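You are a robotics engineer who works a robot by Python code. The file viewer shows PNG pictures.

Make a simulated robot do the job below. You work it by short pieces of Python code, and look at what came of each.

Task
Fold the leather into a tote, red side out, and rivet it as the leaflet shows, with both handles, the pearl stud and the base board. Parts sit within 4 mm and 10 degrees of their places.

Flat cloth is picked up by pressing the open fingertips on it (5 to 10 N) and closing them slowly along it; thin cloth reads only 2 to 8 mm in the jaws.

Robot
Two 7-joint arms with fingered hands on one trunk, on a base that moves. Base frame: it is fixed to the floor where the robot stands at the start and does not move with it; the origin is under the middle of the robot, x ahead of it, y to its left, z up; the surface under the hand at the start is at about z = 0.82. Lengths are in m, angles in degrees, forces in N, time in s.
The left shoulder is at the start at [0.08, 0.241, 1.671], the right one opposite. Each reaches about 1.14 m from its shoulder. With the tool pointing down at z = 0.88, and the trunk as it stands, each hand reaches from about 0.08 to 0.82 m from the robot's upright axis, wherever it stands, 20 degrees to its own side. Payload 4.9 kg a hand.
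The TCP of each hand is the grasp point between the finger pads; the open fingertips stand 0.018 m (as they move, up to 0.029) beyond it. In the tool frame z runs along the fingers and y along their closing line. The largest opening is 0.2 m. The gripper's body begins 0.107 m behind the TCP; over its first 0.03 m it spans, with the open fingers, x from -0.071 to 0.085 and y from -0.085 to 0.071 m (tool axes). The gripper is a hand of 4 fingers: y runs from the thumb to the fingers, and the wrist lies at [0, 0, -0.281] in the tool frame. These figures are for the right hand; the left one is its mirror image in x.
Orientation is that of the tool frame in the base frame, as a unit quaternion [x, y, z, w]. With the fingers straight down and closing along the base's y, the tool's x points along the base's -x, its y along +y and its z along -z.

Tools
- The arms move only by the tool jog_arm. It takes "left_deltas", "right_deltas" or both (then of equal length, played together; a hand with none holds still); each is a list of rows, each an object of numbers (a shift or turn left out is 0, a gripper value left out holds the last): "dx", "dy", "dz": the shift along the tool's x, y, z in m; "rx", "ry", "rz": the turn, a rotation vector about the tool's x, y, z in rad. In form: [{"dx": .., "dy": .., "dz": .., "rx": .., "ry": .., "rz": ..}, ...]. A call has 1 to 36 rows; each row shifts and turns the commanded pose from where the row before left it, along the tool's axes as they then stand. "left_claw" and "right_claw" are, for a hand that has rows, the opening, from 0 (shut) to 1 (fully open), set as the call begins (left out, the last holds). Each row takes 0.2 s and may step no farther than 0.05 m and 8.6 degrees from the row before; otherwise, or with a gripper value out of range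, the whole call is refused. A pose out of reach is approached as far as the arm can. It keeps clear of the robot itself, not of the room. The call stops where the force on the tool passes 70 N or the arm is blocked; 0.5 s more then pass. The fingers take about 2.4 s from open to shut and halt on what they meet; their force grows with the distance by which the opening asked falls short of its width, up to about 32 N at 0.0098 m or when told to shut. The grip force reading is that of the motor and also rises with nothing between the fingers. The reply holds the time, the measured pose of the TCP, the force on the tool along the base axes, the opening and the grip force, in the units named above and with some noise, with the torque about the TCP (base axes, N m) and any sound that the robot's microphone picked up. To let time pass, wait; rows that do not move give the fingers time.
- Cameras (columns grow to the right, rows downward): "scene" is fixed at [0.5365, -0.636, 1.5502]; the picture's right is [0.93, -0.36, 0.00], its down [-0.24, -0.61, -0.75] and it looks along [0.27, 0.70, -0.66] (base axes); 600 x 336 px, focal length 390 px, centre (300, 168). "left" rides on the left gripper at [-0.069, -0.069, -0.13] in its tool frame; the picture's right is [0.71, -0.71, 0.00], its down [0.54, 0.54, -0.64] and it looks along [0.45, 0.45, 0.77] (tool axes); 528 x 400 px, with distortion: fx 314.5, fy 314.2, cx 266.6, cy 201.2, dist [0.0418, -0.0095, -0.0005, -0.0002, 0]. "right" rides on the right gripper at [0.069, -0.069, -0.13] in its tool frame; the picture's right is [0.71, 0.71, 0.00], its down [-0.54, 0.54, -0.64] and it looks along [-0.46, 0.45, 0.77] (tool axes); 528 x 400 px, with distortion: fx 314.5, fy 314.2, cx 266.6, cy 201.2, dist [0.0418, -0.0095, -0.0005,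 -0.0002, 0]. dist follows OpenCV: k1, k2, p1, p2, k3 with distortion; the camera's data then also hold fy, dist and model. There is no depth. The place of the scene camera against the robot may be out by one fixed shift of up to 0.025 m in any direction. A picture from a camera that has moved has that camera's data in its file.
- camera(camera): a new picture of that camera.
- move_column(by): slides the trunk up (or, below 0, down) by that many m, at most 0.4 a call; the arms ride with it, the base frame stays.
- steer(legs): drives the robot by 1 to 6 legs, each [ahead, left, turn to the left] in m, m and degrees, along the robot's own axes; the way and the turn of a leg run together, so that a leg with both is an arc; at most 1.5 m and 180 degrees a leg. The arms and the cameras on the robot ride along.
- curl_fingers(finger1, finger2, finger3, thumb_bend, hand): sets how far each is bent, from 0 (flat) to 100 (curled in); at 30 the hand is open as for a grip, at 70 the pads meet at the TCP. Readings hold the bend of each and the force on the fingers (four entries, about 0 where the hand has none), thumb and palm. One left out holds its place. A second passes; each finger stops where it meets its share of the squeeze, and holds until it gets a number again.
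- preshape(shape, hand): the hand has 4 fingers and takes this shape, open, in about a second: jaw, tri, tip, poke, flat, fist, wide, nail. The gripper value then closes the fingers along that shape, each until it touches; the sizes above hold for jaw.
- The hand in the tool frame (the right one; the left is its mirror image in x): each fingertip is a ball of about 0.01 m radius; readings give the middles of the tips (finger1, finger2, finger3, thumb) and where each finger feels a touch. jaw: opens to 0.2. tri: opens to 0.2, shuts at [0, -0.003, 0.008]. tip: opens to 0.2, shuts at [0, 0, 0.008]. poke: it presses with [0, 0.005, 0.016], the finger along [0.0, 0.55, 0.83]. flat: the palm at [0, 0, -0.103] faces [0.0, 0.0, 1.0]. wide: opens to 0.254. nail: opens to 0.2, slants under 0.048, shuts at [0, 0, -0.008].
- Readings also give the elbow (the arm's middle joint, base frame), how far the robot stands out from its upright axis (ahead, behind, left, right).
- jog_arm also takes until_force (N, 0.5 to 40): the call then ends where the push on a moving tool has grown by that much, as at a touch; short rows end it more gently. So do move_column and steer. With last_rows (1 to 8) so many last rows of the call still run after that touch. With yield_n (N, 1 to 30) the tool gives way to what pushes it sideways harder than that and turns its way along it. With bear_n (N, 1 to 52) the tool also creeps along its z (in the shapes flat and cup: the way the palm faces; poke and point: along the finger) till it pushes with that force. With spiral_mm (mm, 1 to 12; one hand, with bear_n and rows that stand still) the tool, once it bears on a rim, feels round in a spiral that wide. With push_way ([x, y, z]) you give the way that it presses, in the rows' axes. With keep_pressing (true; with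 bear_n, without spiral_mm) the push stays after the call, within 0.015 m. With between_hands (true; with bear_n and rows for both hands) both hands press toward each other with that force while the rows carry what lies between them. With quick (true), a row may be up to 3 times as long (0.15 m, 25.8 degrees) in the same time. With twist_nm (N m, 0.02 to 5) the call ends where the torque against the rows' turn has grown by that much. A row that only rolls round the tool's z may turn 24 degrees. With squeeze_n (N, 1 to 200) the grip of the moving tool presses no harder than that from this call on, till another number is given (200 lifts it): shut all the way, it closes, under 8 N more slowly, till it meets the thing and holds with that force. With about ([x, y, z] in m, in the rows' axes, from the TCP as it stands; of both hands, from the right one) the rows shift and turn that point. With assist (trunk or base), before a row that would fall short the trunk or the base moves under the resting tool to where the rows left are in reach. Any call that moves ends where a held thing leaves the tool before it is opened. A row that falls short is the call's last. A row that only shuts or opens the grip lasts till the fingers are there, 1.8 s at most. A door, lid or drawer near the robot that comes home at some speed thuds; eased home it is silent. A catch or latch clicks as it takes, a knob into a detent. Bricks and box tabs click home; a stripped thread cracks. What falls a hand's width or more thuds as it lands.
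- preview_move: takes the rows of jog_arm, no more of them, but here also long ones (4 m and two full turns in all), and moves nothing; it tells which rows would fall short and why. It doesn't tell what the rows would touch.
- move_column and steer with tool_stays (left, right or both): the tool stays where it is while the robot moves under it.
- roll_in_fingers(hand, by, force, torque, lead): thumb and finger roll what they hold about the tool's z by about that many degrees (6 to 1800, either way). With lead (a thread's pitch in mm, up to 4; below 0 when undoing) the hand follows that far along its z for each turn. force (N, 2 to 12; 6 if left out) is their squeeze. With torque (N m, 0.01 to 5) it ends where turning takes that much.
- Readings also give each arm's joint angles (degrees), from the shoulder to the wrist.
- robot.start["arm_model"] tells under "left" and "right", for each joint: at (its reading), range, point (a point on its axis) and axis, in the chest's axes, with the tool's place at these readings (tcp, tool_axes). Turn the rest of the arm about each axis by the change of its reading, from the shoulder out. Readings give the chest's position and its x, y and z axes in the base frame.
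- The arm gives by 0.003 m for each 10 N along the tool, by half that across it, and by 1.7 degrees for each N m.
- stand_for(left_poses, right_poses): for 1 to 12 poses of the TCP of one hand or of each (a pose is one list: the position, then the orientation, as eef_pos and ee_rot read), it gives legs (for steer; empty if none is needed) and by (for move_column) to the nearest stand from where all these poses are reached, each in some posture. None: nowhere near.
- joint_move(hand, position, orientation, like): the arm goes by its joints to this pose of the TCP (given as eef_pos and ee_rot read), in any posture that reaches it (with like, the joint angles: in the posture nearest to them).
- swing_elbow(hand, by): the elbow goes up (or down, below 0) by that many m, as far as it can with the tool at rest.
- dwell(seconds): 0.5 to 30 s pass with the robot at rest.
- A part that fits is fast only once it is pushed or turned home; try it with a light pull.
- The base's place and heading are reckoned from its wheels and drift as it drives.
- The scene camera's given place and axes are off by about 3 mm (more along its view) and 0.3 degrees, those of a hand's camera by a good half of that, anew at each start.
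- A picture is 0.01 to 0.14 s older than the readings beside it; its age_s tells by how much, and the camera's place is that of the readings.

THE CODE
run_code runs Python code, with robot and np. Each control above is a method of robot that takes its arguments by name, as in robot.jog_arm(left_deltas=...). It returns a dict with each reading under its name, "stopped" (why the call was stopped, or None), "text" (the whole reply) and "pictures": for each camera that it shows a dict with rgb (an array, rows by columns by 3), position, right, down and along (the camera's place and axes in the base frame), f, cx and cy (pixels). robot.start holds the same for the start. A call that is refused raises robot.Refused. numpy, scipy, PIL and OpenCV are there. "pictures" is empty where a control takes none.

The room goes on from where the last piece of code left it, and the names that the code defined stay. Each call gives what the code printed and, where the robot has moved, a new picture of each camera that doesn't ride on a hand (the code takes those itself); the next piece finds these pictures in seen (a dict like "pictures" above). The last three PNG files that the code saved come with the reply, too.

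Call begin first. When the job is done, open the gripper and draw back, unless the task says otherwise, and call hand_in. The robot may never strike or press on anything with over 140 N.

Request:
begin()

```text
The code runs in /workdir/runs/start0.
t: 0.0
left_eef_pos: [0.5532, 0.3928, 1.0872]
left_ee_rot: [0.0, 1.0, 0.0, -0.001]
left_ft_force: [-0.1, 1.1, -0.9]
left_ft_torque: [-0.04, -0.02, -0.03]
left_gripper_width: 0.2001
left_gripper_force: 0.0
left_shape: jaw
left_bend: [30.0, 30.0, 30.0, 30.0]
left_finger forces: [0.0, 0.1, 0.0, 0.0, 0.0, 0.0]
left_fingertips: [[-0.1099, 0.0001, 0.0074], [0.0003, 0.1104, 0.0073], [0.1105, -0.0002, 0.0078], [-0.0002, -0.11, 0.0078]]
left_joint angles: [14.3, 7.7, 3.8, 107.4, -0.5, -114.9, 71.7]
left_elbow: [0.1764, 0.2682, 1.2342]
right_eef_pos: [0.6668, -0.1212, 1.1162]
right_ee_rot: [0.001, 1.0, 0.0, -0.001]
right_ft_force: [-0.4, -0.1, -0.6]
right_ft_torque: [-0.03, -0.02, -0.01]
right_gripper_width: 0.2
right_gripper_force: 0.1
right_shape: jaw
right_bend: [30.0, 30.0, 30.0, 30.0]
right_finger forces: [0.1, 0.0, 0.0, 0.0, 0.0, 0.0]
right_fingertips: [[0.1084, 0.0003, 0.0083], [-0.0002, 0.1091, 0.0079], [-0.1088, -0.0004, 0.0074], [-0.0001, -0.1102, 0.0074]]
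right_joint angles: [10.0, 23.3, -28.7, 92.9, 11.9, -113.0, -68.6]
right_elbow: [0.2893, -0.2588, 1.2767]
trunk travel left (down, up): [-0.688, 0.152]
robot x, y, heading: [-0.0014, -0.0008, -0.4]
stands out: [0.787, 0.3, 0.513, 0.33]
chest position: [0.0063, 0.001, 1.671]
chest axes: [[1.0, 0.0, -0.0038], [0.0, 1.0, -0.0006], [0.0038, 0.0006, 1.0]]
at 0 s; pictures: scene
```

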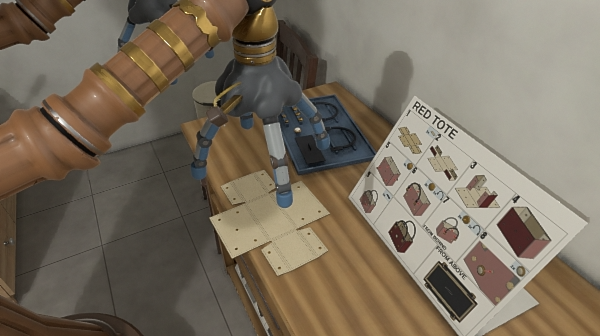

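```python
from PIL import Image
import cv2, json
print(robot.start.keys())
print(robot.start['arm_model'])
for c in ['left','right','scene']:
    r=robot.camera(camera=c)
    p=r['pictures'][c]
    print({k:v for k,v in p.items() if k!='rgb'})
    im=Image.fromarray(p['rgb'])
    im=im.resize((im.width*2,im.height*2),Image.LANCZOS); im.save(c+'.png')
print(r['text'])
```

```text
dict_keys(['stopped', 'text', 't', 'left_eef_pos', 'left_ee_rot', 'left_ft_force', 'left_ft_torque', 'left_gripper_width', 'left_gripper_force', 'left_shape', 'left_bend', 'left_finger forces', 'left_fingertips', 'left_joint angles', 'left_elbow', 'right_eef_pos', 'right_ee_rot', 'right_ft_force', 'right_ft_torque', 'right_gripper_width', 'right_gripper_force', 'right_shape', 'right_bend', 'right_finger forces', 'right_fingertips', 'right_joint angles', 'right_elbow', 'trunk travel left (down, up)', 'robot x, y, heading', 'stands out', 'chest position', 'chest axes', 'pictures', 'arm_model'])
{'left': {'at': [14.35, 7.66, 3.79, 107.42, -0.5, -114.91, 71.68], 'range': [[-107.0, 107.0], [-66.0, 124.0], [-147.0, 147.0], [2.0, 147.0], [-164.0, 164.0], [-115.0, 115.0], [-172.0, 172.0]], 'point': [[0.0733, 0.2399, 0.1109], [0.0737, 0.2399, 0.0006], [0.0915, 0.2445, -0.1323], [0.1721, 0.2678, -0.4367], [0.3024, 0.3106, -0.4178], [0.5433, 0.3905, -0.2979], [0.5437, 0.3905, -0.3679]], 'axis': [[-0.0038, -0.0006, 1.0], [0.2478, -0.9688, 0.0004], [-0.1329, -0.0336, 0.9906], [0.3107, -0.9505, 0.0094], [-0.8582, -0.2848, -0.427], [0.3143, -0.9493, 0.0015], [-0.0066, -0.0006, 1.0]], 'slides': [False, False, False, False, False, False, False], 'tcp': [0.5451, 0.3907, -0.5786], 'tool_axes': [[-1.0, 0.0001, -0.0066], [0.0001, 1.0, 0.0006], [0.0066, 0.0006, -1.0]]}, 'right': {'at': [9.97, 23.32, -28.69, 92.94, 11.85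, -113.05, -68.57], 'range': [[-107.0, 107.0], [-66.0, 124.0], [-147.0, 147.0], [2.0, 147.0], [-164.0, 164.0], [-115.0, 115.0], [-172.0, 172.0]], 'point': [[0.0733, -0.242, 0.1106], [0.0737, -0.2419, 0.0003], [0.1265, -0.2511, -0.1227], [0.2858, -0.2585, -0.3952], [0.4167, -0.2162, -0.3799], [0.6564, -0.1219, -0.2684], [0.6569, -0.1219, -0.3384]], 'axis': [[0.0038, 0.0006, -1.0], [-0.1731, -0.9849, -0.0012], [0.3933, -0.068, -0.9169], [0.2816, -0.9404, 0.1905], [0.8539, 0.3362, 0.3973], [0.3655, -0.9308, 0.002], [0.0066, 0.0004, -1.0]], 'slides': [False, False, False, False, False, False, False], 'tcp': [0.6583, -0.1218, -0.5491], 'tool_axes': [[-1.0, -0.0002, -0.0066], [-0.0002, 1.0, 0.0004], [0.0066, 0.0004, -1.0]]}}
{'position': array([0.6229, 0.3218, 1.2173]), 'right': array([-0.7067, -0.7075,  0.0012]), 'down': array([-0.5408,  0.5412,  0.6439]), 'along': array([-0.4562,  0.4543, -0.7651]), 'f': 314.5, 'cx': 266.6, 'cy': 201.2, 'fy': 314.2, 'dist': array([ 0.0418, -0.0095, -0.0005, -0.0002,  0.    ]), 'model': 'radial', 'age_s': 0.033}
{'position': array([ 0.5987, -0.1898,  1.2455]), 'right': array([-0.7085,  0.7058,  0.    ]), 'down': array([0.5406, 0.5426, 0.6429]), 'along': array([ 0.4537,  0.4555, -0.766 ]), 'f': 314.5, 'cx': 266.6, 'cy': 201.2, 'fy': 314.2, 'dist': array([ 0.0418, -0.0095, -0.0005, -0.0002,  0.    ]), 'model': 'radial', 'age_s': 0.023}
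{'position': array([ 0.5365, -0.636 ,  1.5502]), 'right': array([ 0.9334, -0.3588,  0.    ]), 'down': array([-0.2356, -0.6129, -0.7542]), 'along': array([ 0.2706,  0.704 , -0.6567]), 'f': 390.5, 'cx': 300.0, 'cy': 168.0, 'age_s': 0.043}
taken
at 0 s; pictures: left.png, right.png, scene.png
```

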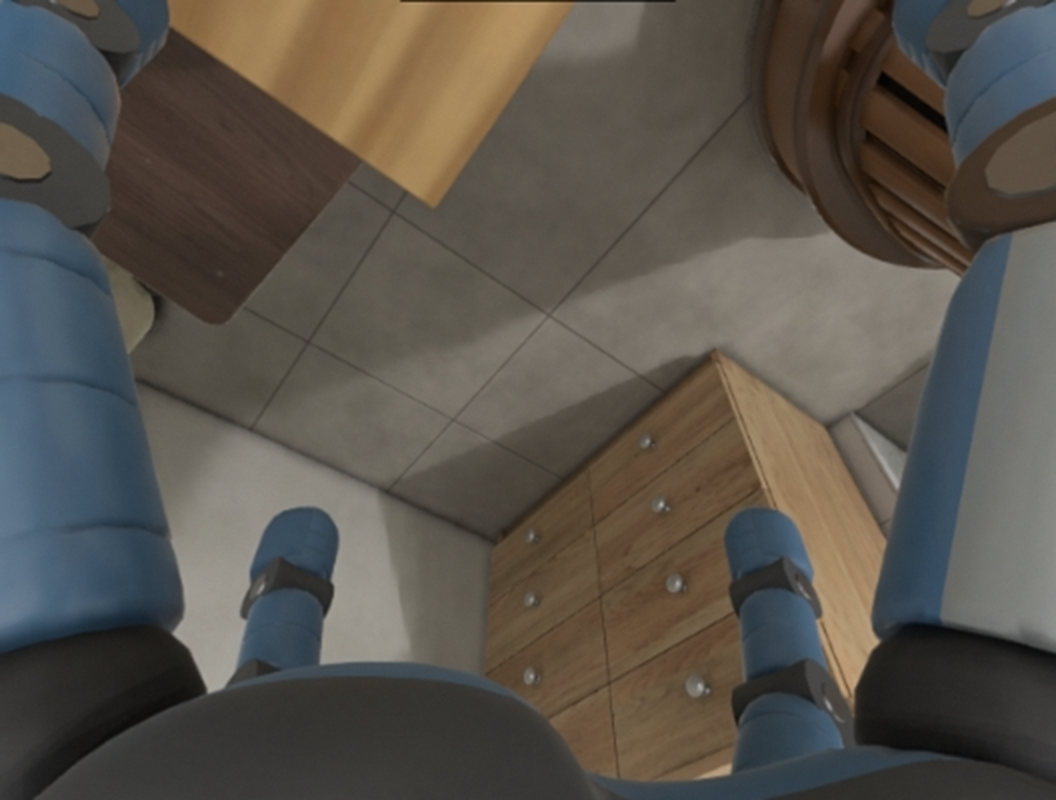

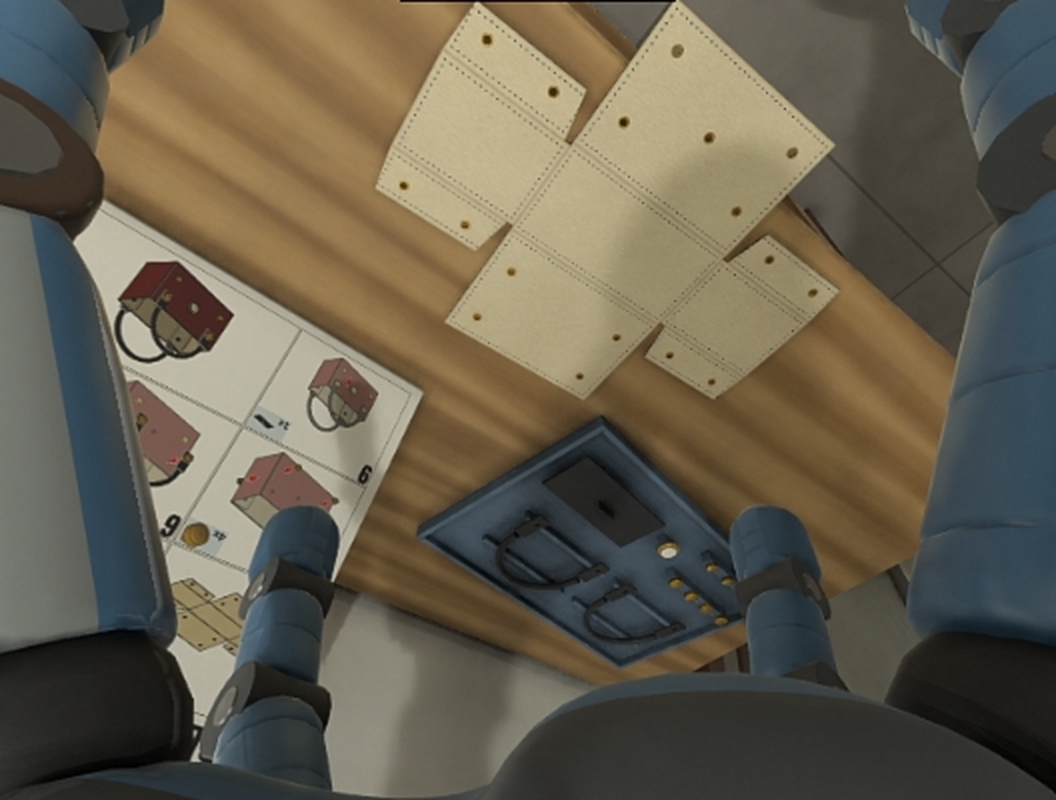

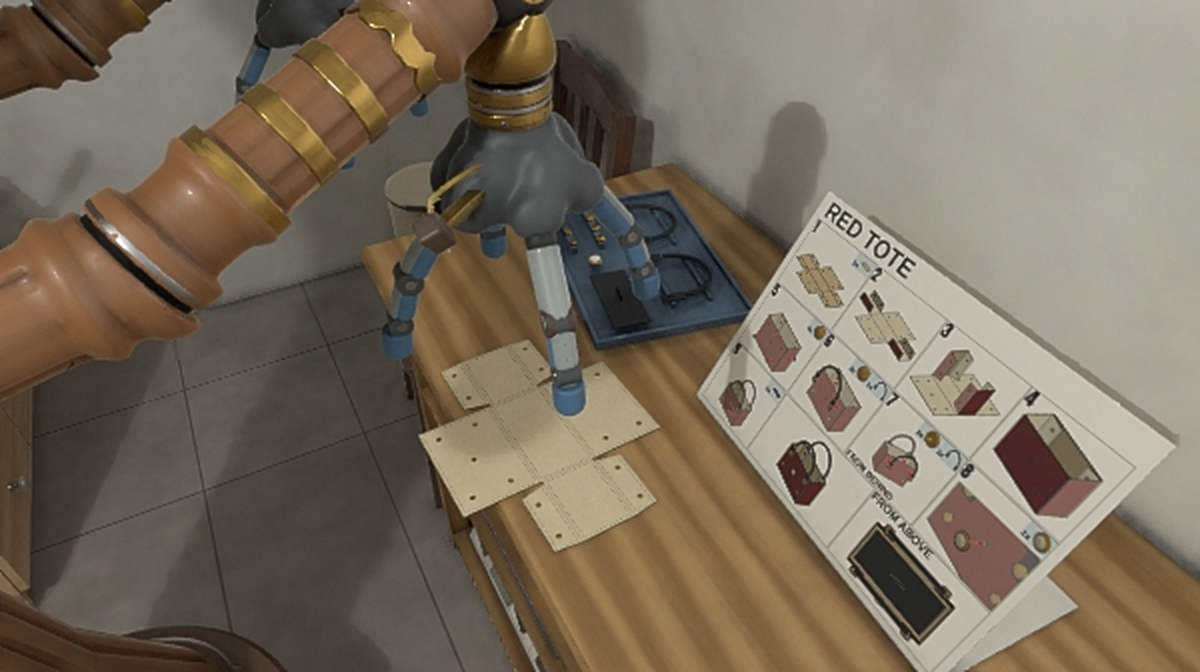

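```python
helpers = r'''
import numpy as np, cv2, pickle, time
from PIL import Image, ImageDraw
from scipy.spatial.transform import Rotation as Rot
np.set_printoptions(precision=4,suppress=True,linewidth=160)
A=lambda *a: np.array(a[0] if len(a)==1 else a,float)
def unit(v):
    v=np.array(v,float); return v/np.linalg.norm(v)
def ray(p,u,v):
    if 'dist' in p and p.get('dist') is not None:
        K=np.array([[p['f'],0,p['cx']],[0,p['fy'],p['cy']],[0,0,1]])
        xy=cv2.undistortPoints(np.array([[[u,v]]],float),K,np.array(p['dist'],float))[0,0]
    else:
        xy=[(u-p['cx'])/p['f'],(v-p['cy'])/p['f']]
    return unit(xy[0]*p['right']+xy[1]*p['down']+p['along'])
def onz(p,u,v,z):
    d=ray(p,u,v); return p['position']+d*(z-p['position'][2])/d[2]
def onplane(p,u,v,p0,n):
    d=ray(p,u,v); return p['position']+d*np.dot(A(p0)-p['position'],n)/np.dot(d,n)
def proj(p,X):
    X=np.array(X,float); one=X.ndim==1; X=np.atleast_2d(X)-p['position']
    c=np.stack([X@p['right'],X@p['down'],X@p['along']],1)
    x=c[:,0]/c[:,2]; y=c[:,1]/c[:,2]
    if 'dist' in p and p.get('dist') is not None:
        k1,k2,p1,p2,k3=p['dist']; r2=x*x+y*y; g=1+k1*r2+k2*r2*r2+k3*r2**3
        x,y=x*g+2*p1*x*y+p2*(r2+2*x*x), y*g+p1*(r2+2*y*y)+2*p2*x*y
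        o=np.stack([p['cx']+p['f']*x,p['cy']+p['fy']*y],1)
    else: o=np.stack([p['cx']+p['f']*x,p['cy']+p['f']*y],1)
    o[c[:,2]<0.005]=-1e4
    return o[0] if one else o
def tri(obs):
    M=np.zeros((3,3));b=np.zeros(3)
    for p,u,v in obs:
        d=ray(p,u,v);P=np.eye(3)-np.outer(d,d);M+=P;b+=P@p['position']
    X=np.linalg.solve(M,b)
    return X,[np.round(proj(p,X)-[u,v],1) for p,u,v in obs]
def save(im,name,s=2):
    im=Image.fromarray(im) if isinstance(im,np.ndarray) else im
    if s!=1: im=im.resize((int(im.width*s),int(im.height*s)),Image.BICUBIC)
    im.save(name+'.png')
def crop(p,box,name,s=4,grid=True):
    x0,y0,x1,y1=[int(b) for b in box]
    im=Image.fromarray(p['rgb']).crop((x0,y0,x1,y1)).resize(((x1-x0)*s,(y1-y0)*s),Image.BICUBIC)
    if grid:
        d=ImageDraw.Draw(im)
        for x in range((x0//10+1)*10,x1,10):
            d.line([((x-x0+.5)*s,0),((x-x0+.5)*s,6)],fill=(0,255,0))
            if x%20==0: d.text(((x-x0)*s-8,8),str(x),fill=(0,255,0))
        for y in range((y0//10+1)*10,y1,10):
            d.line([(0,(y-y0+.5)*s),(6,(y-y0+.5)*s)],fill=(0,255,0))
            if y%20==0: d.text((8,(y-y0)*s-4),str(y),fill=(0,255,0))
    im.save(name+'.png')
def rect(p,o,ex,ey,xr,yr,res=0.0005,name=None,grid=0.01,gain=1.0):
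    """rectified view on plane o + a*ex + b*ey ; image right = ex, up = ey"""
    a=np.arange(xr[0],xr[1],res); b=np.arange(yr[1],yr[0],-res)
    aa,bb=np.meshgrid(a,b)
    X=A(o)+aa[...,None]*A(ex)+bb[...,None]*A(ey)
    uv=proj(p,X.reshape(-1,3)).reshape(aa.shape+(2,)).astype(np.float32)
    im=cv2.remap(p['rgb'],uv[...,0],uv[...,1],cv2.INTER_CUBIC)
    if gain!=1: im=np.clip(255*(im/255.)**(1/gain),0,255).astype(np.uint8)
    if name:
        I=Image.fromarray(im); d=ImageDraw.Draw(I)
        if grid:
            for k in range(int(np.ceil(xr[0]/grid)),int(np.floor(xr[1]/grid))+1):
                x=(k*grid-xr[0])/res; d.line([(x,0),(x,6)],fill=(0,255,0))
                if k%2==0: d.text((x-8,8),'%d'%round(k*grid*1000),fill=(0,255,0))
            for k in range(int(np.ceil(yr[0]/grid)),int(np.floor(yr[1]/grid))+1):
                y=(yr[1]-k*grid)/res; d.line([(0,y),(6,y)],fill=(0,255,0))
                if k%2==0: d.text((8,y-5),'%d'%round(k*grid*1000),fill=(0,255,0))
        I.save(name+'.png')
    return im
CAM={'right':dict(pos=A(0.069,-0.069,-0.13),right=unit([.7071,.7071,0]),down=unit([-.541,.541,-.643]),along=unit([-.455,.455,.766])),
     'left':dict(pos=A(-0.069,-0.069,-0.13),right=unit([.7071,-.7071,0]),down=unit([.541,.541,-.643]),along=unit([.455,.455,.766]))}
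def camposeR(hand,cpos,target,up=(0,0,1)):
    """tool pose that puts the camera at cpos looking at target with picture-up ~ up"""
    al=unit(A(target)-A(cpos)); rt=unit(np.cross(al,A(up))); dn=np.cross(al,rt)
    C=CAM[hand]; Mt=np.stack([C['right'],C['down'],C['along']],1); U,_,Vt=np.linalg.svd(Mt); Mt=U@Vt
    R=np.stack([rt,dn,al],1)@Mt.T
    return A(cpos)-R@C['pos'],R
def Rzy(z,y):
    z=unit(z); y=A(y); y=unit(y-z*np.dot(y,z)); return np.stack([np.cross(y,z),y,z],1)
def Rz(deg): return Rot.from_euler('z',deg,degrees=True).as_matrix()
def Rv(axis,deg): return Rot.from_rotvec(unit(axis)*np.radians(deg)).as_matrix()
RD=Rzy([0,0,-1],[0,1,0])
def quat(R): return [float(x) for x in Rot.from_matrix(R).as_quat()]
'''
open('/workdir/helpers.py','w').write(helpers); exec(helpers)
S0=robot.camera(camera='scene')['pictures']['scene']
R0=robot.camera(camera='right')['pictures']['right']
print('leaflet BL',onz(S0,349,197,.82), tri([(S0,349,197),(R0,211,196.5)]))
print('leaflet bottom',onz(S0,462,335,.82))
for n,s,r in [('front far corner',(209.5,218),(417,73)),('front near',(232,258),(338.5,0)),('back near',(330,213),(223,160.5)),('back far',(301,181),(292.5,199)),('pearl',(297.5,130),(334,275))]:
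    print(n,tri([(S0,*s),(R0,*r)]))
```

```text
leaflet BL [ 0.9158 -0.0075  0.82  ] (array([ 0.9113, -0.0131,  0.8242]), [array([-0.5,  0.8]), array([-0.3,  1.2])])
leaflet bottom [ 0.9519 -0.4175  0.82  ]
front far corner (array([0.5594, 0.041 , 0.8307]), [array([-0.1,  0. ]), array([-0.1,  0. ])])
front near (array([ 0.5828, -0.0928,  0.8287]), [array([-0.2,  0. ]), array([-0.3,  0.2])])
back near (array([ 0.8418, -0.0454,  0.8228]), [array([-0.8,  0.9]), array([-0.7,  1.7])])
back far (array([0.8184, 0.0944, 0.8186]), [array([-0.6,  0.8]), array([-0.5,  1.4])])
pearl (array([0.8921, 0.3117, 0.8265]), [array([-0.1,  0.5]), array([0.2, 0.8])])
at 0 s; pictures: none, as the robot has not moved
```

```python
h2 = r'''
LAST={}
def upd(r):
    LAST.update({k:v for k,v in r.items() if k!='pictures'}); return r
def pose(h,r=None):
    r=r or LAST
    return A(r[h+'_eef_pos']),Rot.from_quat(r[h+'_ee_rot']).as_matrix()
def mkrows(p0,R0,way,step=0.03,ang=6.0,n=None):
    """way: list of (p,R) ; returns rows"""
    rows=[]; p,R=A(p0),R0
    for p1,R1 in way:
        p1=A(p1); R1=R if R1 is None else R1
        rv=Rot.from_matrix(R.T@R1).as_rotvec()
        k=n or max(1,int(np.ceil(max(np.linalg.norm(p1-p)/step,np.degrees(np.linalg.norm(rv))/ang)-1e-9)))
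        pa,Ra=p,R
        for i in range(1,k+1):
            pn=pa+(p1-pa)*i/k; Rn=Ra@Rot.from_rotvec(rv*i/k).as_matrix()
            d=R.T@(pn-p); w=Rot.from_matrix(R.T@Rn).as_rotvec()
            rows.append(dict(dx=float(d[0]),dy=float(d[1]),dz=float(d[2]),rx=float(w[0]),ry=float(w[1]),rz=float(w[2])))
            p,R=pn,Rn
    return rows
def st(h,r=None):
    r=r or LAST
    p,R=pose(h,r)
    print(h,'t',r['t'],'p',p,'z',np.round(R[:,2],3),'y',np.round(R[:,1],3),'F',r[h+'_ft_force'],'w',r[h+'_gripper_width'],'gf',r[h+'_gripper_force'],'stop:',r['stopped'])
def snd(r):
    for l in r['text'].split('\n'):
        if any(w in l.lower() for w in ['sound','click','thud','heard','microph','short','snap']): print('   >>',l)
def cam(c,name=None,s=2,rot=0):
    r=upd(robot.camera(camera=c)); p=r['pictures'][c]
    if name:
        im=Image.fromarray(p['rgb'])
        if rot: im=im.rotate(rot,expand=True,resample=Image.BICUBIC)
        save(im,name,s)
    return p
def prev(h,way,p0=None):
    p,R=pose(h)
    rows=mkrows(p,R,way,n=1)
    r=robot.preview_move(**{h+'_deltas':rows}); return r['text']
def path(h,way,step=0.03,ang=6.0,claw=None,quiet=False,n=None,still=0,**kw):
    p,R=pose(h)
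    rows=mkrows(p,R,way,step,ang,n)+[dict(dx=0)]*still
    while rows:
        a={h+'_deltas':rows[:36]}; rows=rows[36:]
        if claw is not None: a[h+'_claw']=float(claw)
        r=upd(robot.jog_arm(**a,**kw)); snd(r)
        if r['stopped']: break
    if not quiet or r['stopped']: st(h)
    return r
def go(h,p=None,R=None,**kw):
    p0,R0=pose(h)
    return path(h,[(p0 if p is None else p,R0 if R is None else R)],**kw)
def jm(h,p,R,like=None):
    a=dict(hand=h,position=[float(x) for x in p],orientation=quat(R))
    if like is not None: a['like']=[float(x) for x in like]
    r=upd(robot.joint_move(**a)); snd(r); st(h); print('   J',r[h+'_joint angles']); return r
'''
open('/workdir/h2.py','w').write(h2); exec(h2)
for i in range(4):
    cam('right'); st('right'); print(LAST['right_ee_rot'])
p,R=camposeR('right',[0.66,-0.24,1.2],[1.0,-0.22,0.97],up=(0,0,-1))
print(p,R)
print(prev('right',[(p,R)]))
```

```text
Traceback (most recent call last):
  File "code3", line 61, in <module>
    cam('right'); st('right'); print(LAST['right_ee_rot'])
                  ~~^^^^^^^^^
KeyError: 'right_eef_pos'
at 0 s; pictures: none, as the robot has not moved
```

```python
for i in range(3):
    upd(robot.dwell(seconds=0.5)); st('right'); print(LAST['right_ee_rot'])
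p,R=camposeR('right',[0.66,-0.24,1.2],[1.0,-0.22,0.97],up=(0,0,-1))
print(p,R)
print(prev('right',[(p,R)]))
```

```text
right t 0.5 p [ 0.6669 -0.121   1.1165] z [-0.002 -0.002 -1.   ] y [ 0.002  1.    -0.002] F [-0.5, 0.5, -0.7] w 0.2 gf 0.1 stop: None
[0.001, 1.0, -0.001, -0.001]
right t 1.0 p [ 0.6668 -0.1211  1.1165] z [-0.002 -0.002 -1.   ] y [ 0.002  1.    -0.002] F [-0.9, -0.3, 0.2] w 0.2 gf 0.1 stop: None
[0.001, 1.0, -0.001, -0.001]
right t 1.5 p [ 0.6668 -0.1211  1.1164] z [-0.002 -0.002 -1.   ] y [ 0.002  1.    -0.002] F [0.4, 0.7, 0.0] w 0.2 gf 0.2 stop: None
[0.001, 1.0, -0.001, -0.001]
[ 0.7893 -0.2324  1.1018] [[-0.7203  0.6373  0.274 ]
 [ 0.666   0.7458  0.0161]
 [-0.1941  0.1941 -0.9616]]
every row is in reach
right fingertips at the last pose, as now bent (base frame): [[0.712, -0.16, 1.074], [0.86, -0.151, 1.116], [0.869, -0.304, 1.116], [0.721, -0.314, 1.073]]
at 2 s; pictures: scene
```

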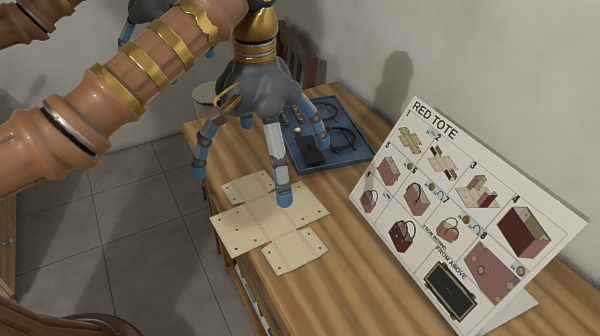

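```python
go('right',p,R)
L1=cam('right','a',2,180)
```

```text
right t 4.3 p [ 0.7888 -0.2317  1.1011] z [ 0.273  0.017 -0.962] y [0.637 0.746 0.194] F [-0.5, 0.0, -0.2] w 0.2 gf 0.1 stop: None
at 4 s; pictures: scene, a.png
```

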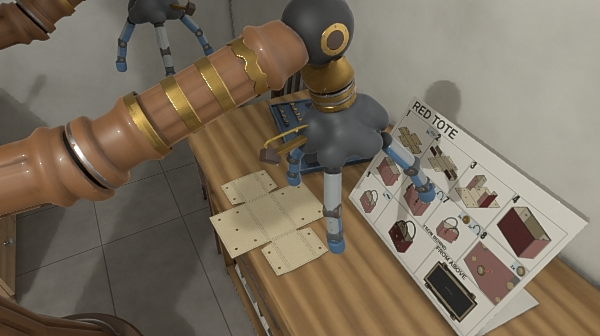

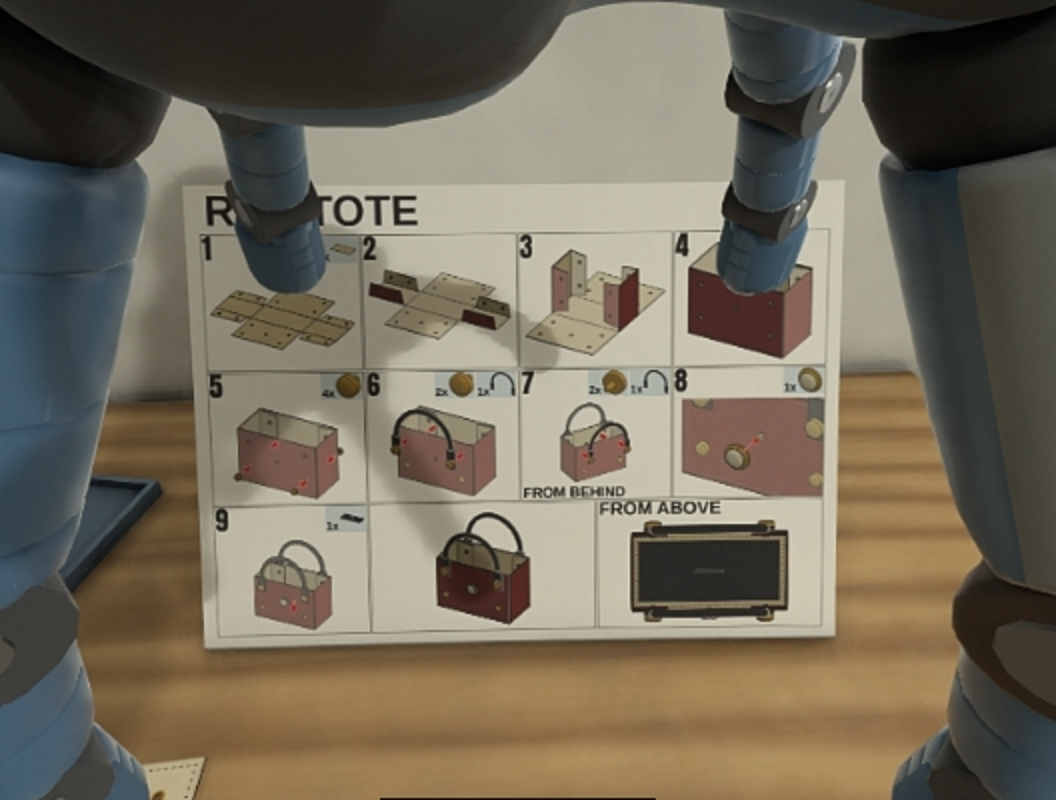

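```python
def un(u,v): return (527-u/2+0.25,399-v/2+0.25)
TL=tri([(S0,415,96),(L1,*un(183,185))]);TR=tri([(S0,589.5,221),(L1,*un(845,180))]);BL=tri([(S0,349,197),(L1,*un(205,647))])
print(TL,TR,BL,onz(L1,*un(835,636),0.822),sep='\n')
TL,TR,BL=TL[0],TR[0],BL[0]
lex=unit(TR-TL); ley=unit(TL-BL); ln=unit(np.cross(lex,ley)); print(lex,ley,ln,np.linalg.norm(TR-TL),np.linalg.norm(TL-BL))
rect(L1,BL,lex,ley,(0,0.45),(0,0.33),res=0.0003,name='a',grid=0)
```

```text
(array([1.0684, 0.006 , 1.0824]), [array([0.1, 0.2]), array([0.4, 0.2])])
(array([ 1.0976, -0.4238,  1.0873]), [array([-0.7,  3. ]), array([1.7, 3.2])])
(array([ 0.9159, -0.0048,  0.8135]), [array([-0.6,  1.1]), array([0.4, 2.3])])
[ 0.9392 -0.4361  0.822 ]
[ 0.0676 -0.9976  0.0115] [0.4931 0.0351 0.8693] [-0.8676 -0.0531  0.4943] 0.43081540155875353 0.30927179921460696
at 4 s; pictures: a.png
```

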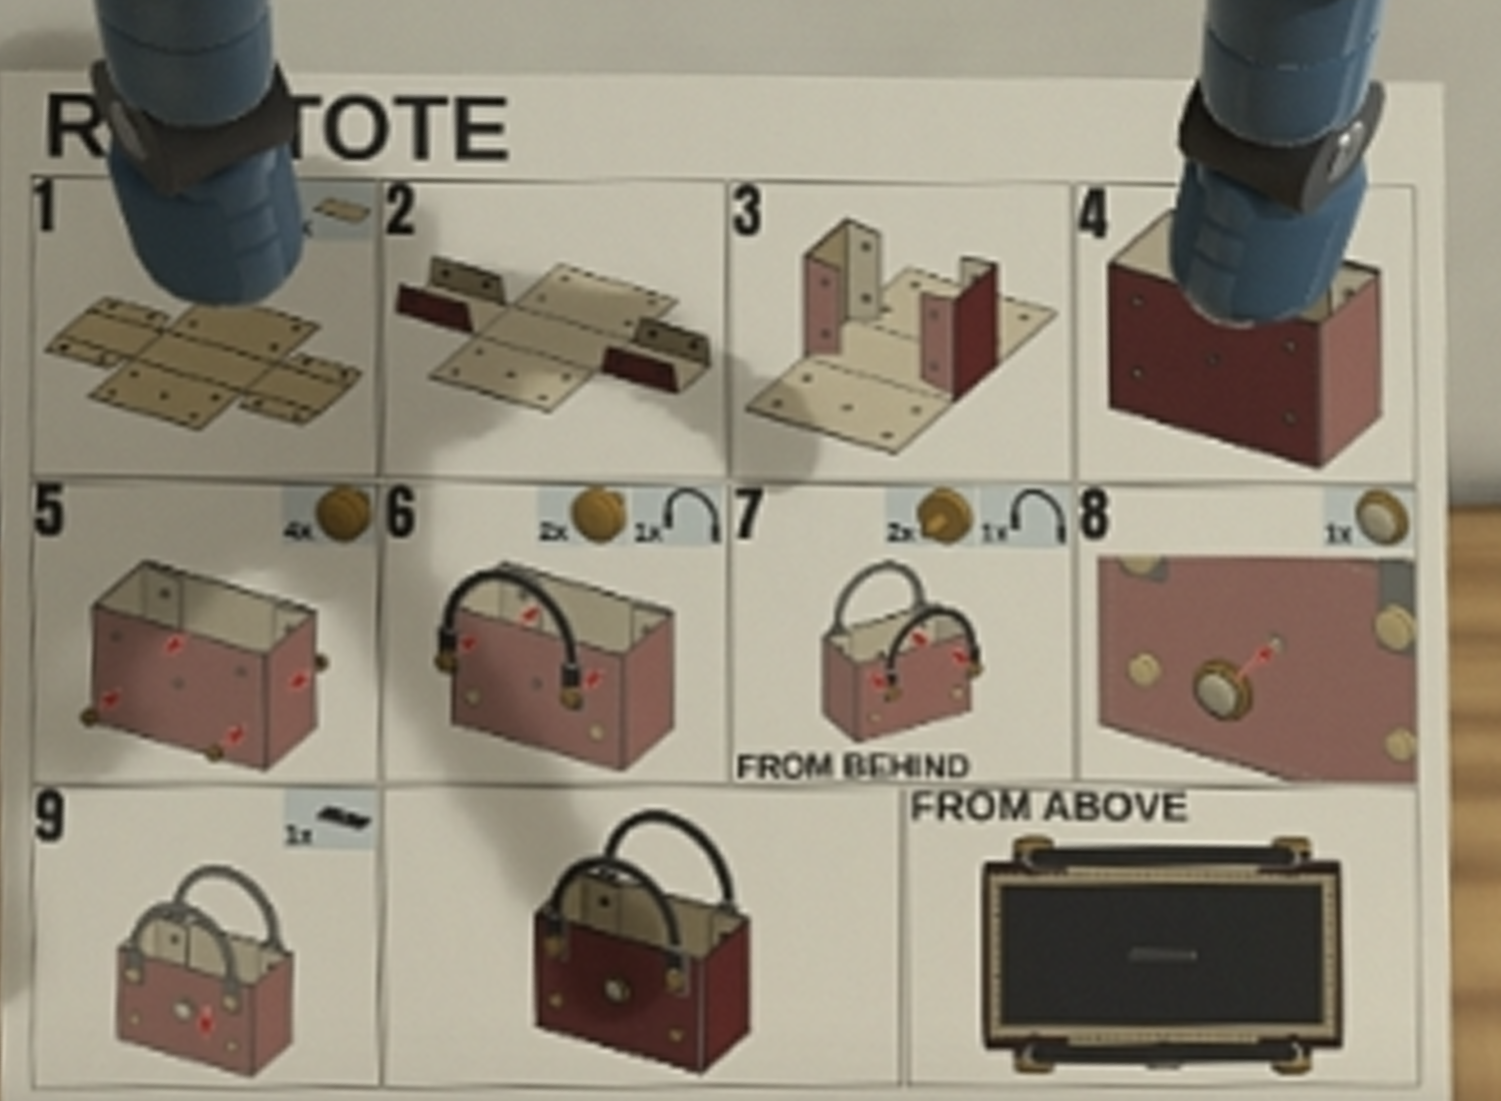

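```python
LP=[]
for i,(a,b) in enumerate([(0.12,0.245),(0.31,0.245)]):
    T=BL+a*lex+b*ley
    p,R=camposeR('right',T+0.275*ln,T,up=(0,0,-1))
    tips=[p+R@A(t) for t in LAST['right_fingertips']]
    print([round(float(np.dot(t-BL,ln)),3) for t in tips]); 
    t=prev('right',[(p,R)]); print(t)
    if 'every row' in t:
        go('right',p,R); q=cam('right'); LP.append(q)
        rect(q,BL,lex,ley,(a-0.12,a+0.13),(0.07,0.28),res=0.0002,name='ab'[i],grid=0,gain=1.2)
```

```text
[0.156, 0.057, 0.058, 0.157]
every row is in reach
right fingertips at the last pose, as now bent (base frame): [[0.868, -0.05, 1.043], [1.012, -0.041, 1.097], [1.022, -0.195, 1.097], [0.877, -0.205, 1.043]]
right t 6.7 p [ 0.9453 -0.1225  1.0771] z [ 0.349  0.022 -0.937] y [0.614 0.75  0.247] F [0.8, 1.1, -0.4] w 0.2 gf 0.2 stop: None
[0.156, 0.057, 0.058, 0.157]
every row is in reach
right fingertips at the last pose, as now bent (base frame): [[0.878, -0.239, 1.044], [1.022, -0.231, 1.098], [1.031, -0.384, 1.097], [0.886, -0.393, 1.044]]
right t 9.2 p [ 0.9508 -0.3125  1.0792] z [ 0.347  0.022 -0.938] y [0.62  0.744 0.247] F [-0.8, 0.4, -0.5] w 0.2 gf 0.0 stop: None
at 9 s; pictures: scene, a.png, b.png
```

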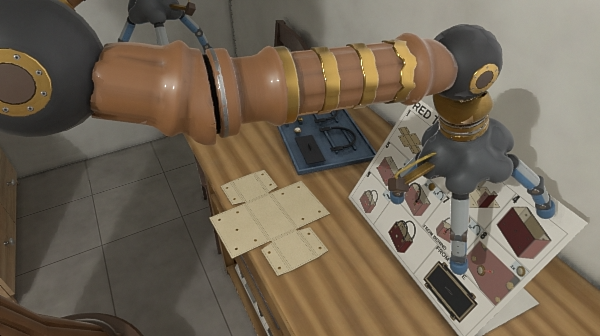

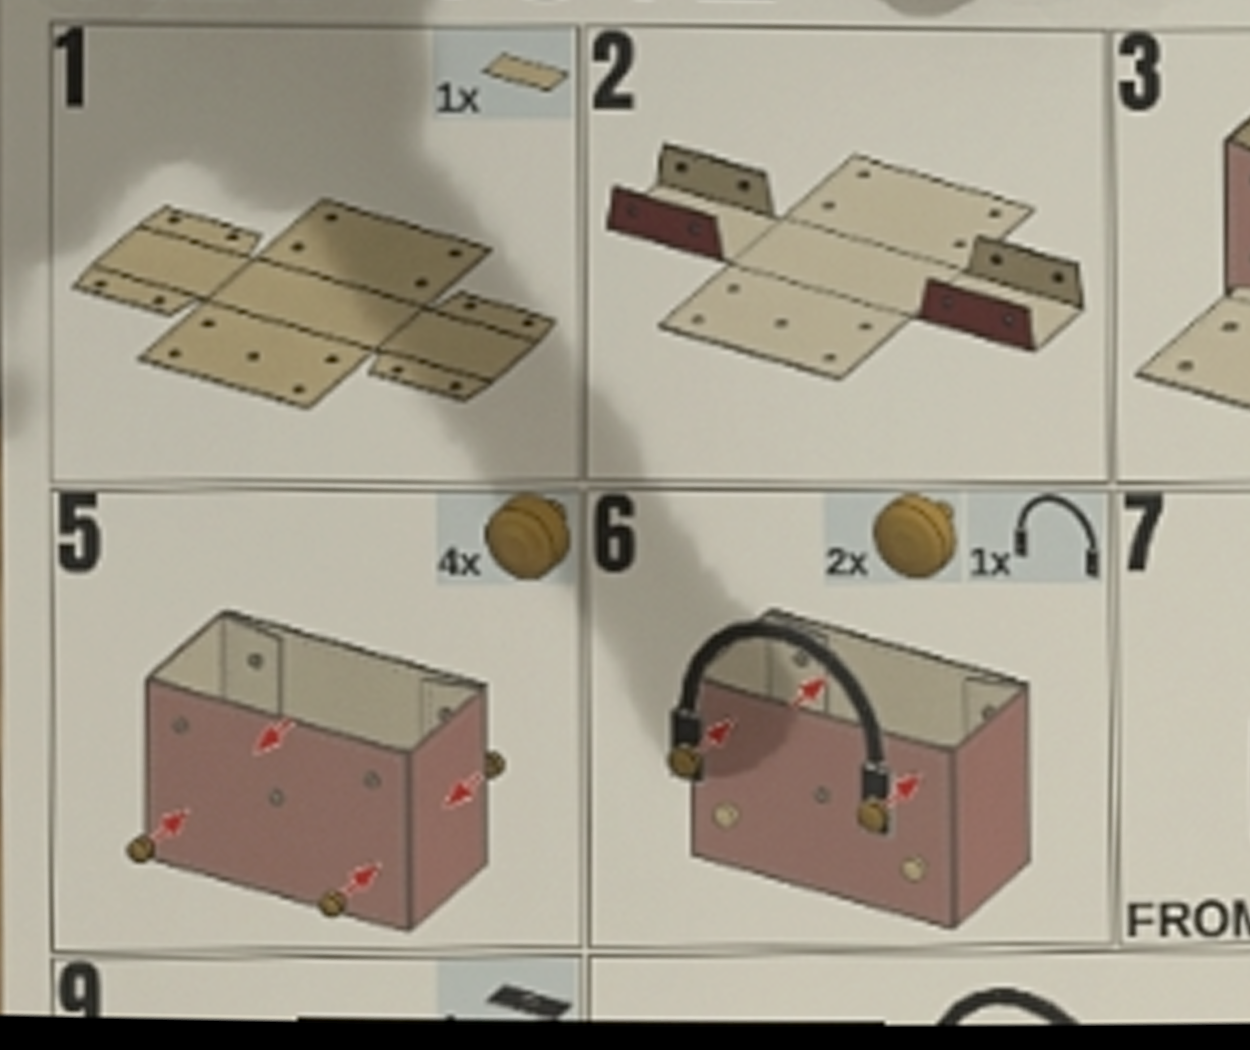

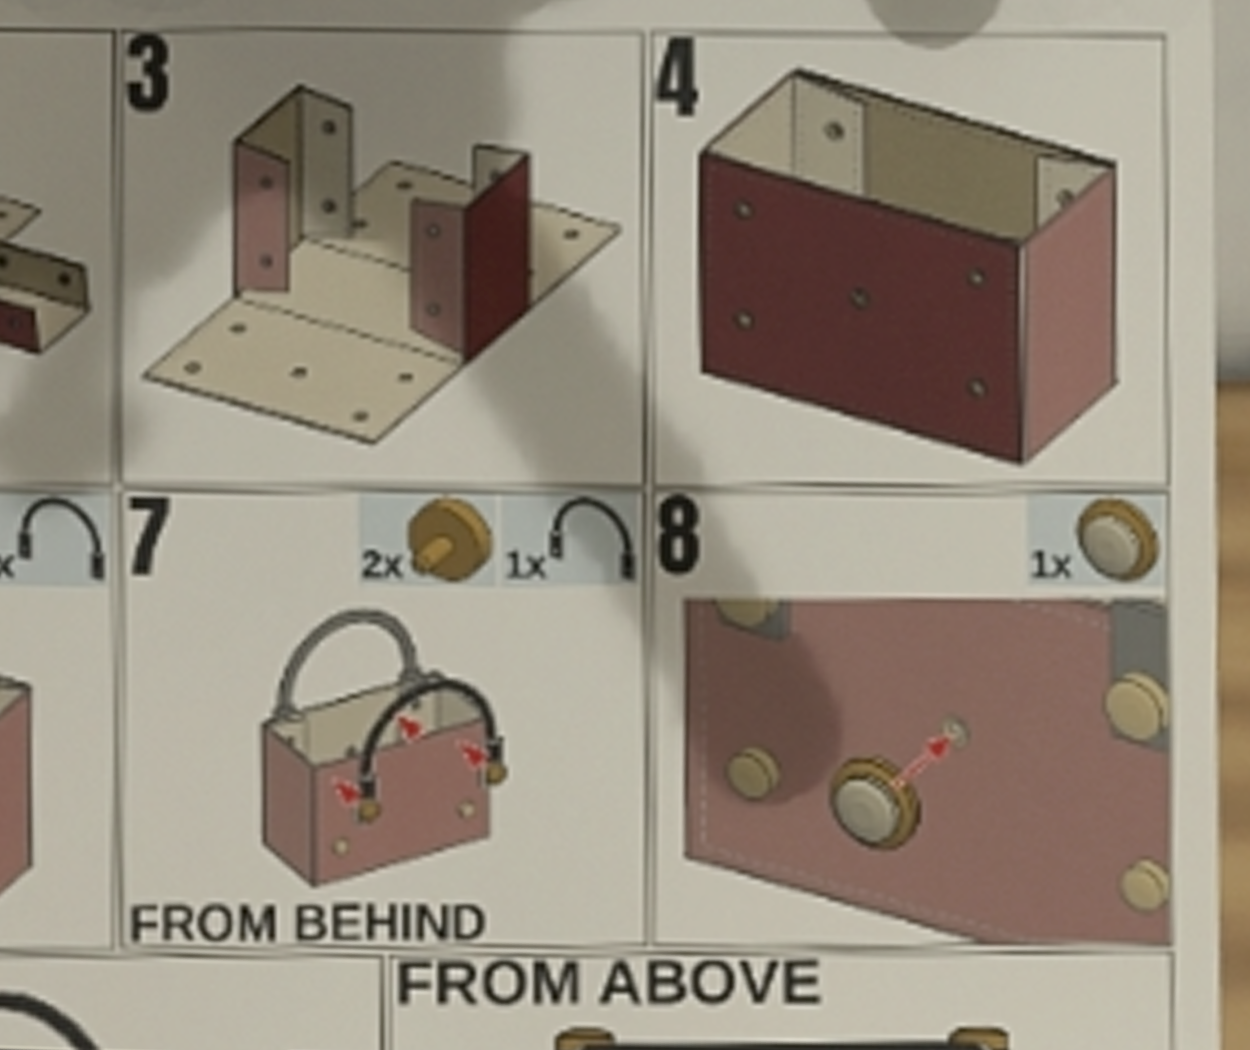

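```python
for i,(a,b) in enumerate([(0.31,0.13),(0.12,0.13)]):
    T=BL+a*lex+b*ley
    p,R=camposeR('right',T+0.275*ln,T,up=(0,0,-1))
    t=prev('right',[(p,R)]); print(t)
    if 'every row' in t:
        go('right',p,R); q=cam('right'); LP.append(q)
        rect(q,BL,lex,ley,(a-0.12,a+0.13),(-0.01,0.12),res=0.0002,name='ab'[i],grid=0,gain=1.3)
```

```text
every row is in reach
right fingertips at the last pose, as now bent (base frame): [[0.825, -0.242, 0.943], [0.97, -0.234, 0.996], [0.979, -0.387, 0.996], [0.834, -0.397, 0.943]]
right t 10.4 p [ 0.8988 -0.3159  0.9766] z [ 0.349  0.021 -0.937] y [0.619 0.746 0.247] F [0.2, -0.7, 1.1] w 0.2 gf 0.0 stop: None
every row is in reach
right fingertips at the last pose, as now bent (base frame): [[0.812, -0.053, 0.942], [0.957, -0.044, 0.995], [0.966, -0.198, 0.995], [0.821, -0.207, 0.942]]
right t 12.8 p [ 0.8866 -0.1247  0.9765] z [ 0.347  0.022 -0.937] y [0.619 0.746 0.247] F [-0.1, -0.1, -0.1] w 0.2 gf 0.0 stop: None
at 13 s; pictures: scene, a.png, b.png
```

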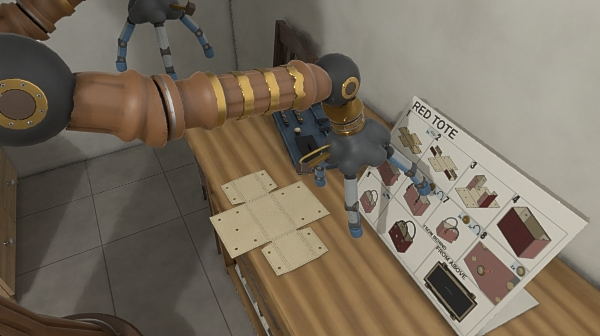

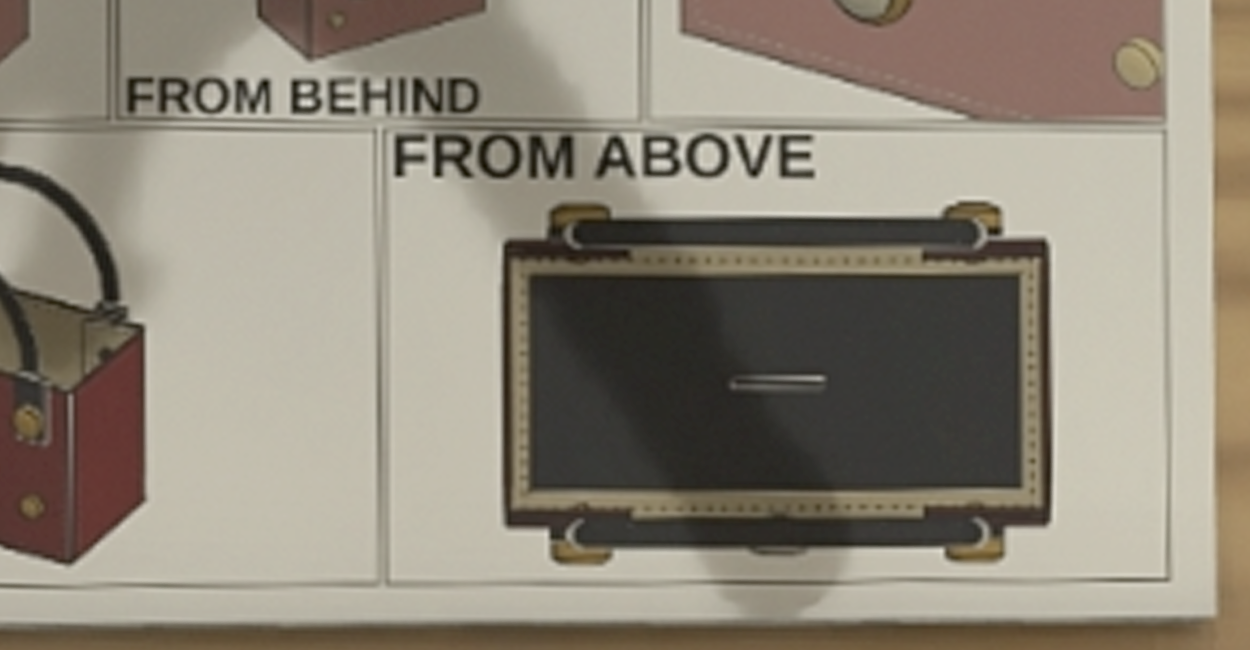

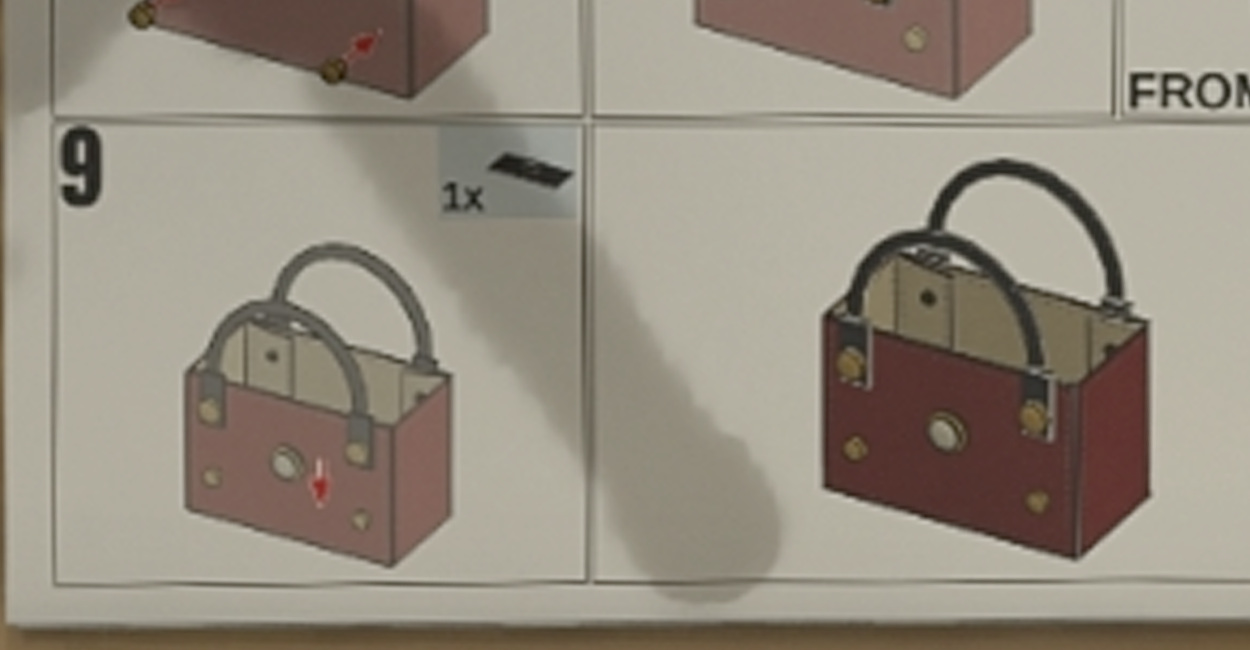

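```python
pickle.dump(dict(LP=LP,S0=S0,R0=R0),open('/workdir/pics0.pk','wb'))
go('right',[0.80,-0.08,1.05],None)
p,R=camposeR('right',[0.83,0.17,1.12],[0.96,0.30,0.83],up=(0,0,-1))
print(p,R)
t=prev('right',[(p,R)]); print(t)
```

```text
right t 14.4 p [ 0.8007 -0.0832  1.0504] z [ 0.347  0.022 -0.937] y [0.619 0.746 0.247] F [0.0, -0.8, -0.5] w 0.2 gf 0.0 stop: None
[0.8861 0.2261 0.9781] [[-0.9955 -0.0045 -0.0943]
 [ 0.0045  0.9955 -0.0943]
 [ 0.0943 -0.0943 -0.9911]]
right hand would fall short: row 1 (row 1: the arm is stretched; short by 0.176 m and 26.0 degrees; no clear posture reaches the last pose from here; it does with the base 0.141 m ahead and 0.141 to the left and the trunk moved by -0.3; with assist the robot looks for a place from which the rows are in reach)
right fingertips at the last pose, as now bent (base frame): [[0.776, 0.228, 0.98], [0.884, 0.336, 0.959], [0.993, 0.228, 0.959], [0.885, 0.118, 0.98]]
at 14 s; pictures: scene
```

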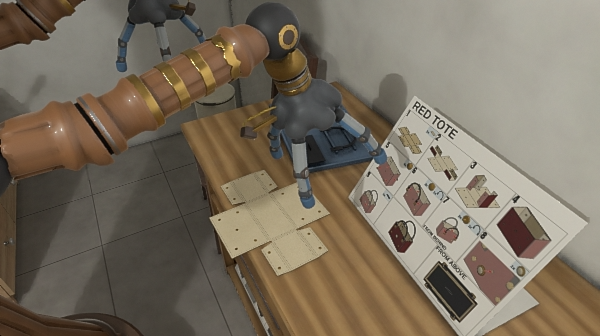

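```python
h3=r'''
from scipy.optimize import least_squares
AM=robot.start['arm_model']
def fk(h,q,chest=None,axes=None,pts=False):
    m=AM[h]; R=np.eye(3); t=np.zeros(3); P=[]
    for i in range(7):
        a=unit(m['axis'][i]); p=A(m['point'][i]); P.append(R@p+t)
        Ri=Rot.from_rotvec(a*np.radians(q[i]-m['at'][i])).as_matrix()
        t=R@(p-Ri@p)+t; R=R@Ri
    pc=R@A(m['tcp'])+t; Rc=R@np.array(m['tool_axes']).T
    c=A(LAST['chest position']) if chest is None else A(chest); C=np.array(LAST['chest axes']).T if axes is None else axes
    if pts: return [c+C@x for x in P]+[c+C@pc]
    return c+C@pc,C@Rc
def ik(h,p,R,q0=None,chest=None,axes=None,tries=6,margin=3):
    rg=np.array(AM[h]['range']); lo=rg[:,0]+margin; hi=rg[:,1]-margin
    q00=A(LAST[h+'_joint angles']) if q0 is None else A(q0)
    def f(q):
        pp,RR=fk(h,q,chest,axes)
        return np.r_[(pp-p)*1000,np.degrees(Rot.from_matrix(RR.T@R).as_rotvec())*3,(q-qs)*0.004]
    best=None; rng=np.random.default_rng(0)
    for k in range(tries):
        qs=np.clip(q00,lo+.1,hi-.1) if k==0 else rng.uniform(lo,hi)*0.7+0.3*(lo+hi)/2
        s=least_squares(f,qs,bounds=(lo,hi),max_nfev=40)
        e=np.linalg.norm(s.fun[:6])
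        if best is None or e<best[0]: best=(e,s.x)
        if e<1: break
    return round(best[0],1),np.round(best[1],0)
'''
open('/workdir/h3.py','w').write(h3); exec(h3)
for h in ['left','right']:
    print(fk(h,LAST[h+'_joint angles']),pose(h))
print(LAST['chest position'],LAST['stands out'])
p,R=camposeR('left',[0.78,0.28,1.12],[0.96,0.30,0.83],up=(0,0,-1))
print(p,R,ik('left',p,R)); print(prev('left',[(p,R)]))
```

```text
(array([0.5489, 0.392 , 1.0904]), array([[-1.    , -0.0013,  0.0016],
       [-0.0013,  1.    , -0.0007],
       [-0.0016, -0.0007, -1.    ]])) (array([0.5538, 0.3922, 1.0882]), array([[-1.   , -0.   , -0.002],
       [ 0.   ,  1.   , -0.002],
       [ 0.002, -0.002, -1.   ]]))
(array([ 0.7971, -0.0831,  1.0549]), array([[-0.703 ,  0.6189,  0.3504],
       [ 0.6667,  0.745 ,  0.0218],
       [-0.2476,  0.249 , -0.9364]])) (array([ 0.8007, -0.0832,  1.0504]), array([[-0.7044,  0.619 ,  0.3474],
       [ 0.666 ,  0.7456,  0.022 ],
       [-0.2454,  0.2468, -0.9375]]))
[0.0063, 0.0013, 1.6712] [0.898, 0.3, 0.513, 0.319]
[0.8579 0.2887 0.9776] [[ 0.6178  0.7739 -0.1392]
 [ 0.7801 -0.6255 -0.0155]
 [-0.0991 -0.0991 -0.9901]] (np.float64(30.1), array([   7.,   57.,  -29.,   11., -153.,   67.,  141.]))
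left hand would fall short: row 1 (row 1: the arm is stretched; short by 0.052 m and 19.0 degrees; the last pose is in reach with the trunk moved by -0.15 m; with assist the robot looks for a place from which the rows are in reach)
left fingertips at the last pose, as now bent (base frame): [[0.787, 0.202, 0.98], [0.941, 0.219, 0.959], [0.923, 0.374, 0.959], [0.77, 0.357, 0.981]]
at 14 s; pictures: scene
```

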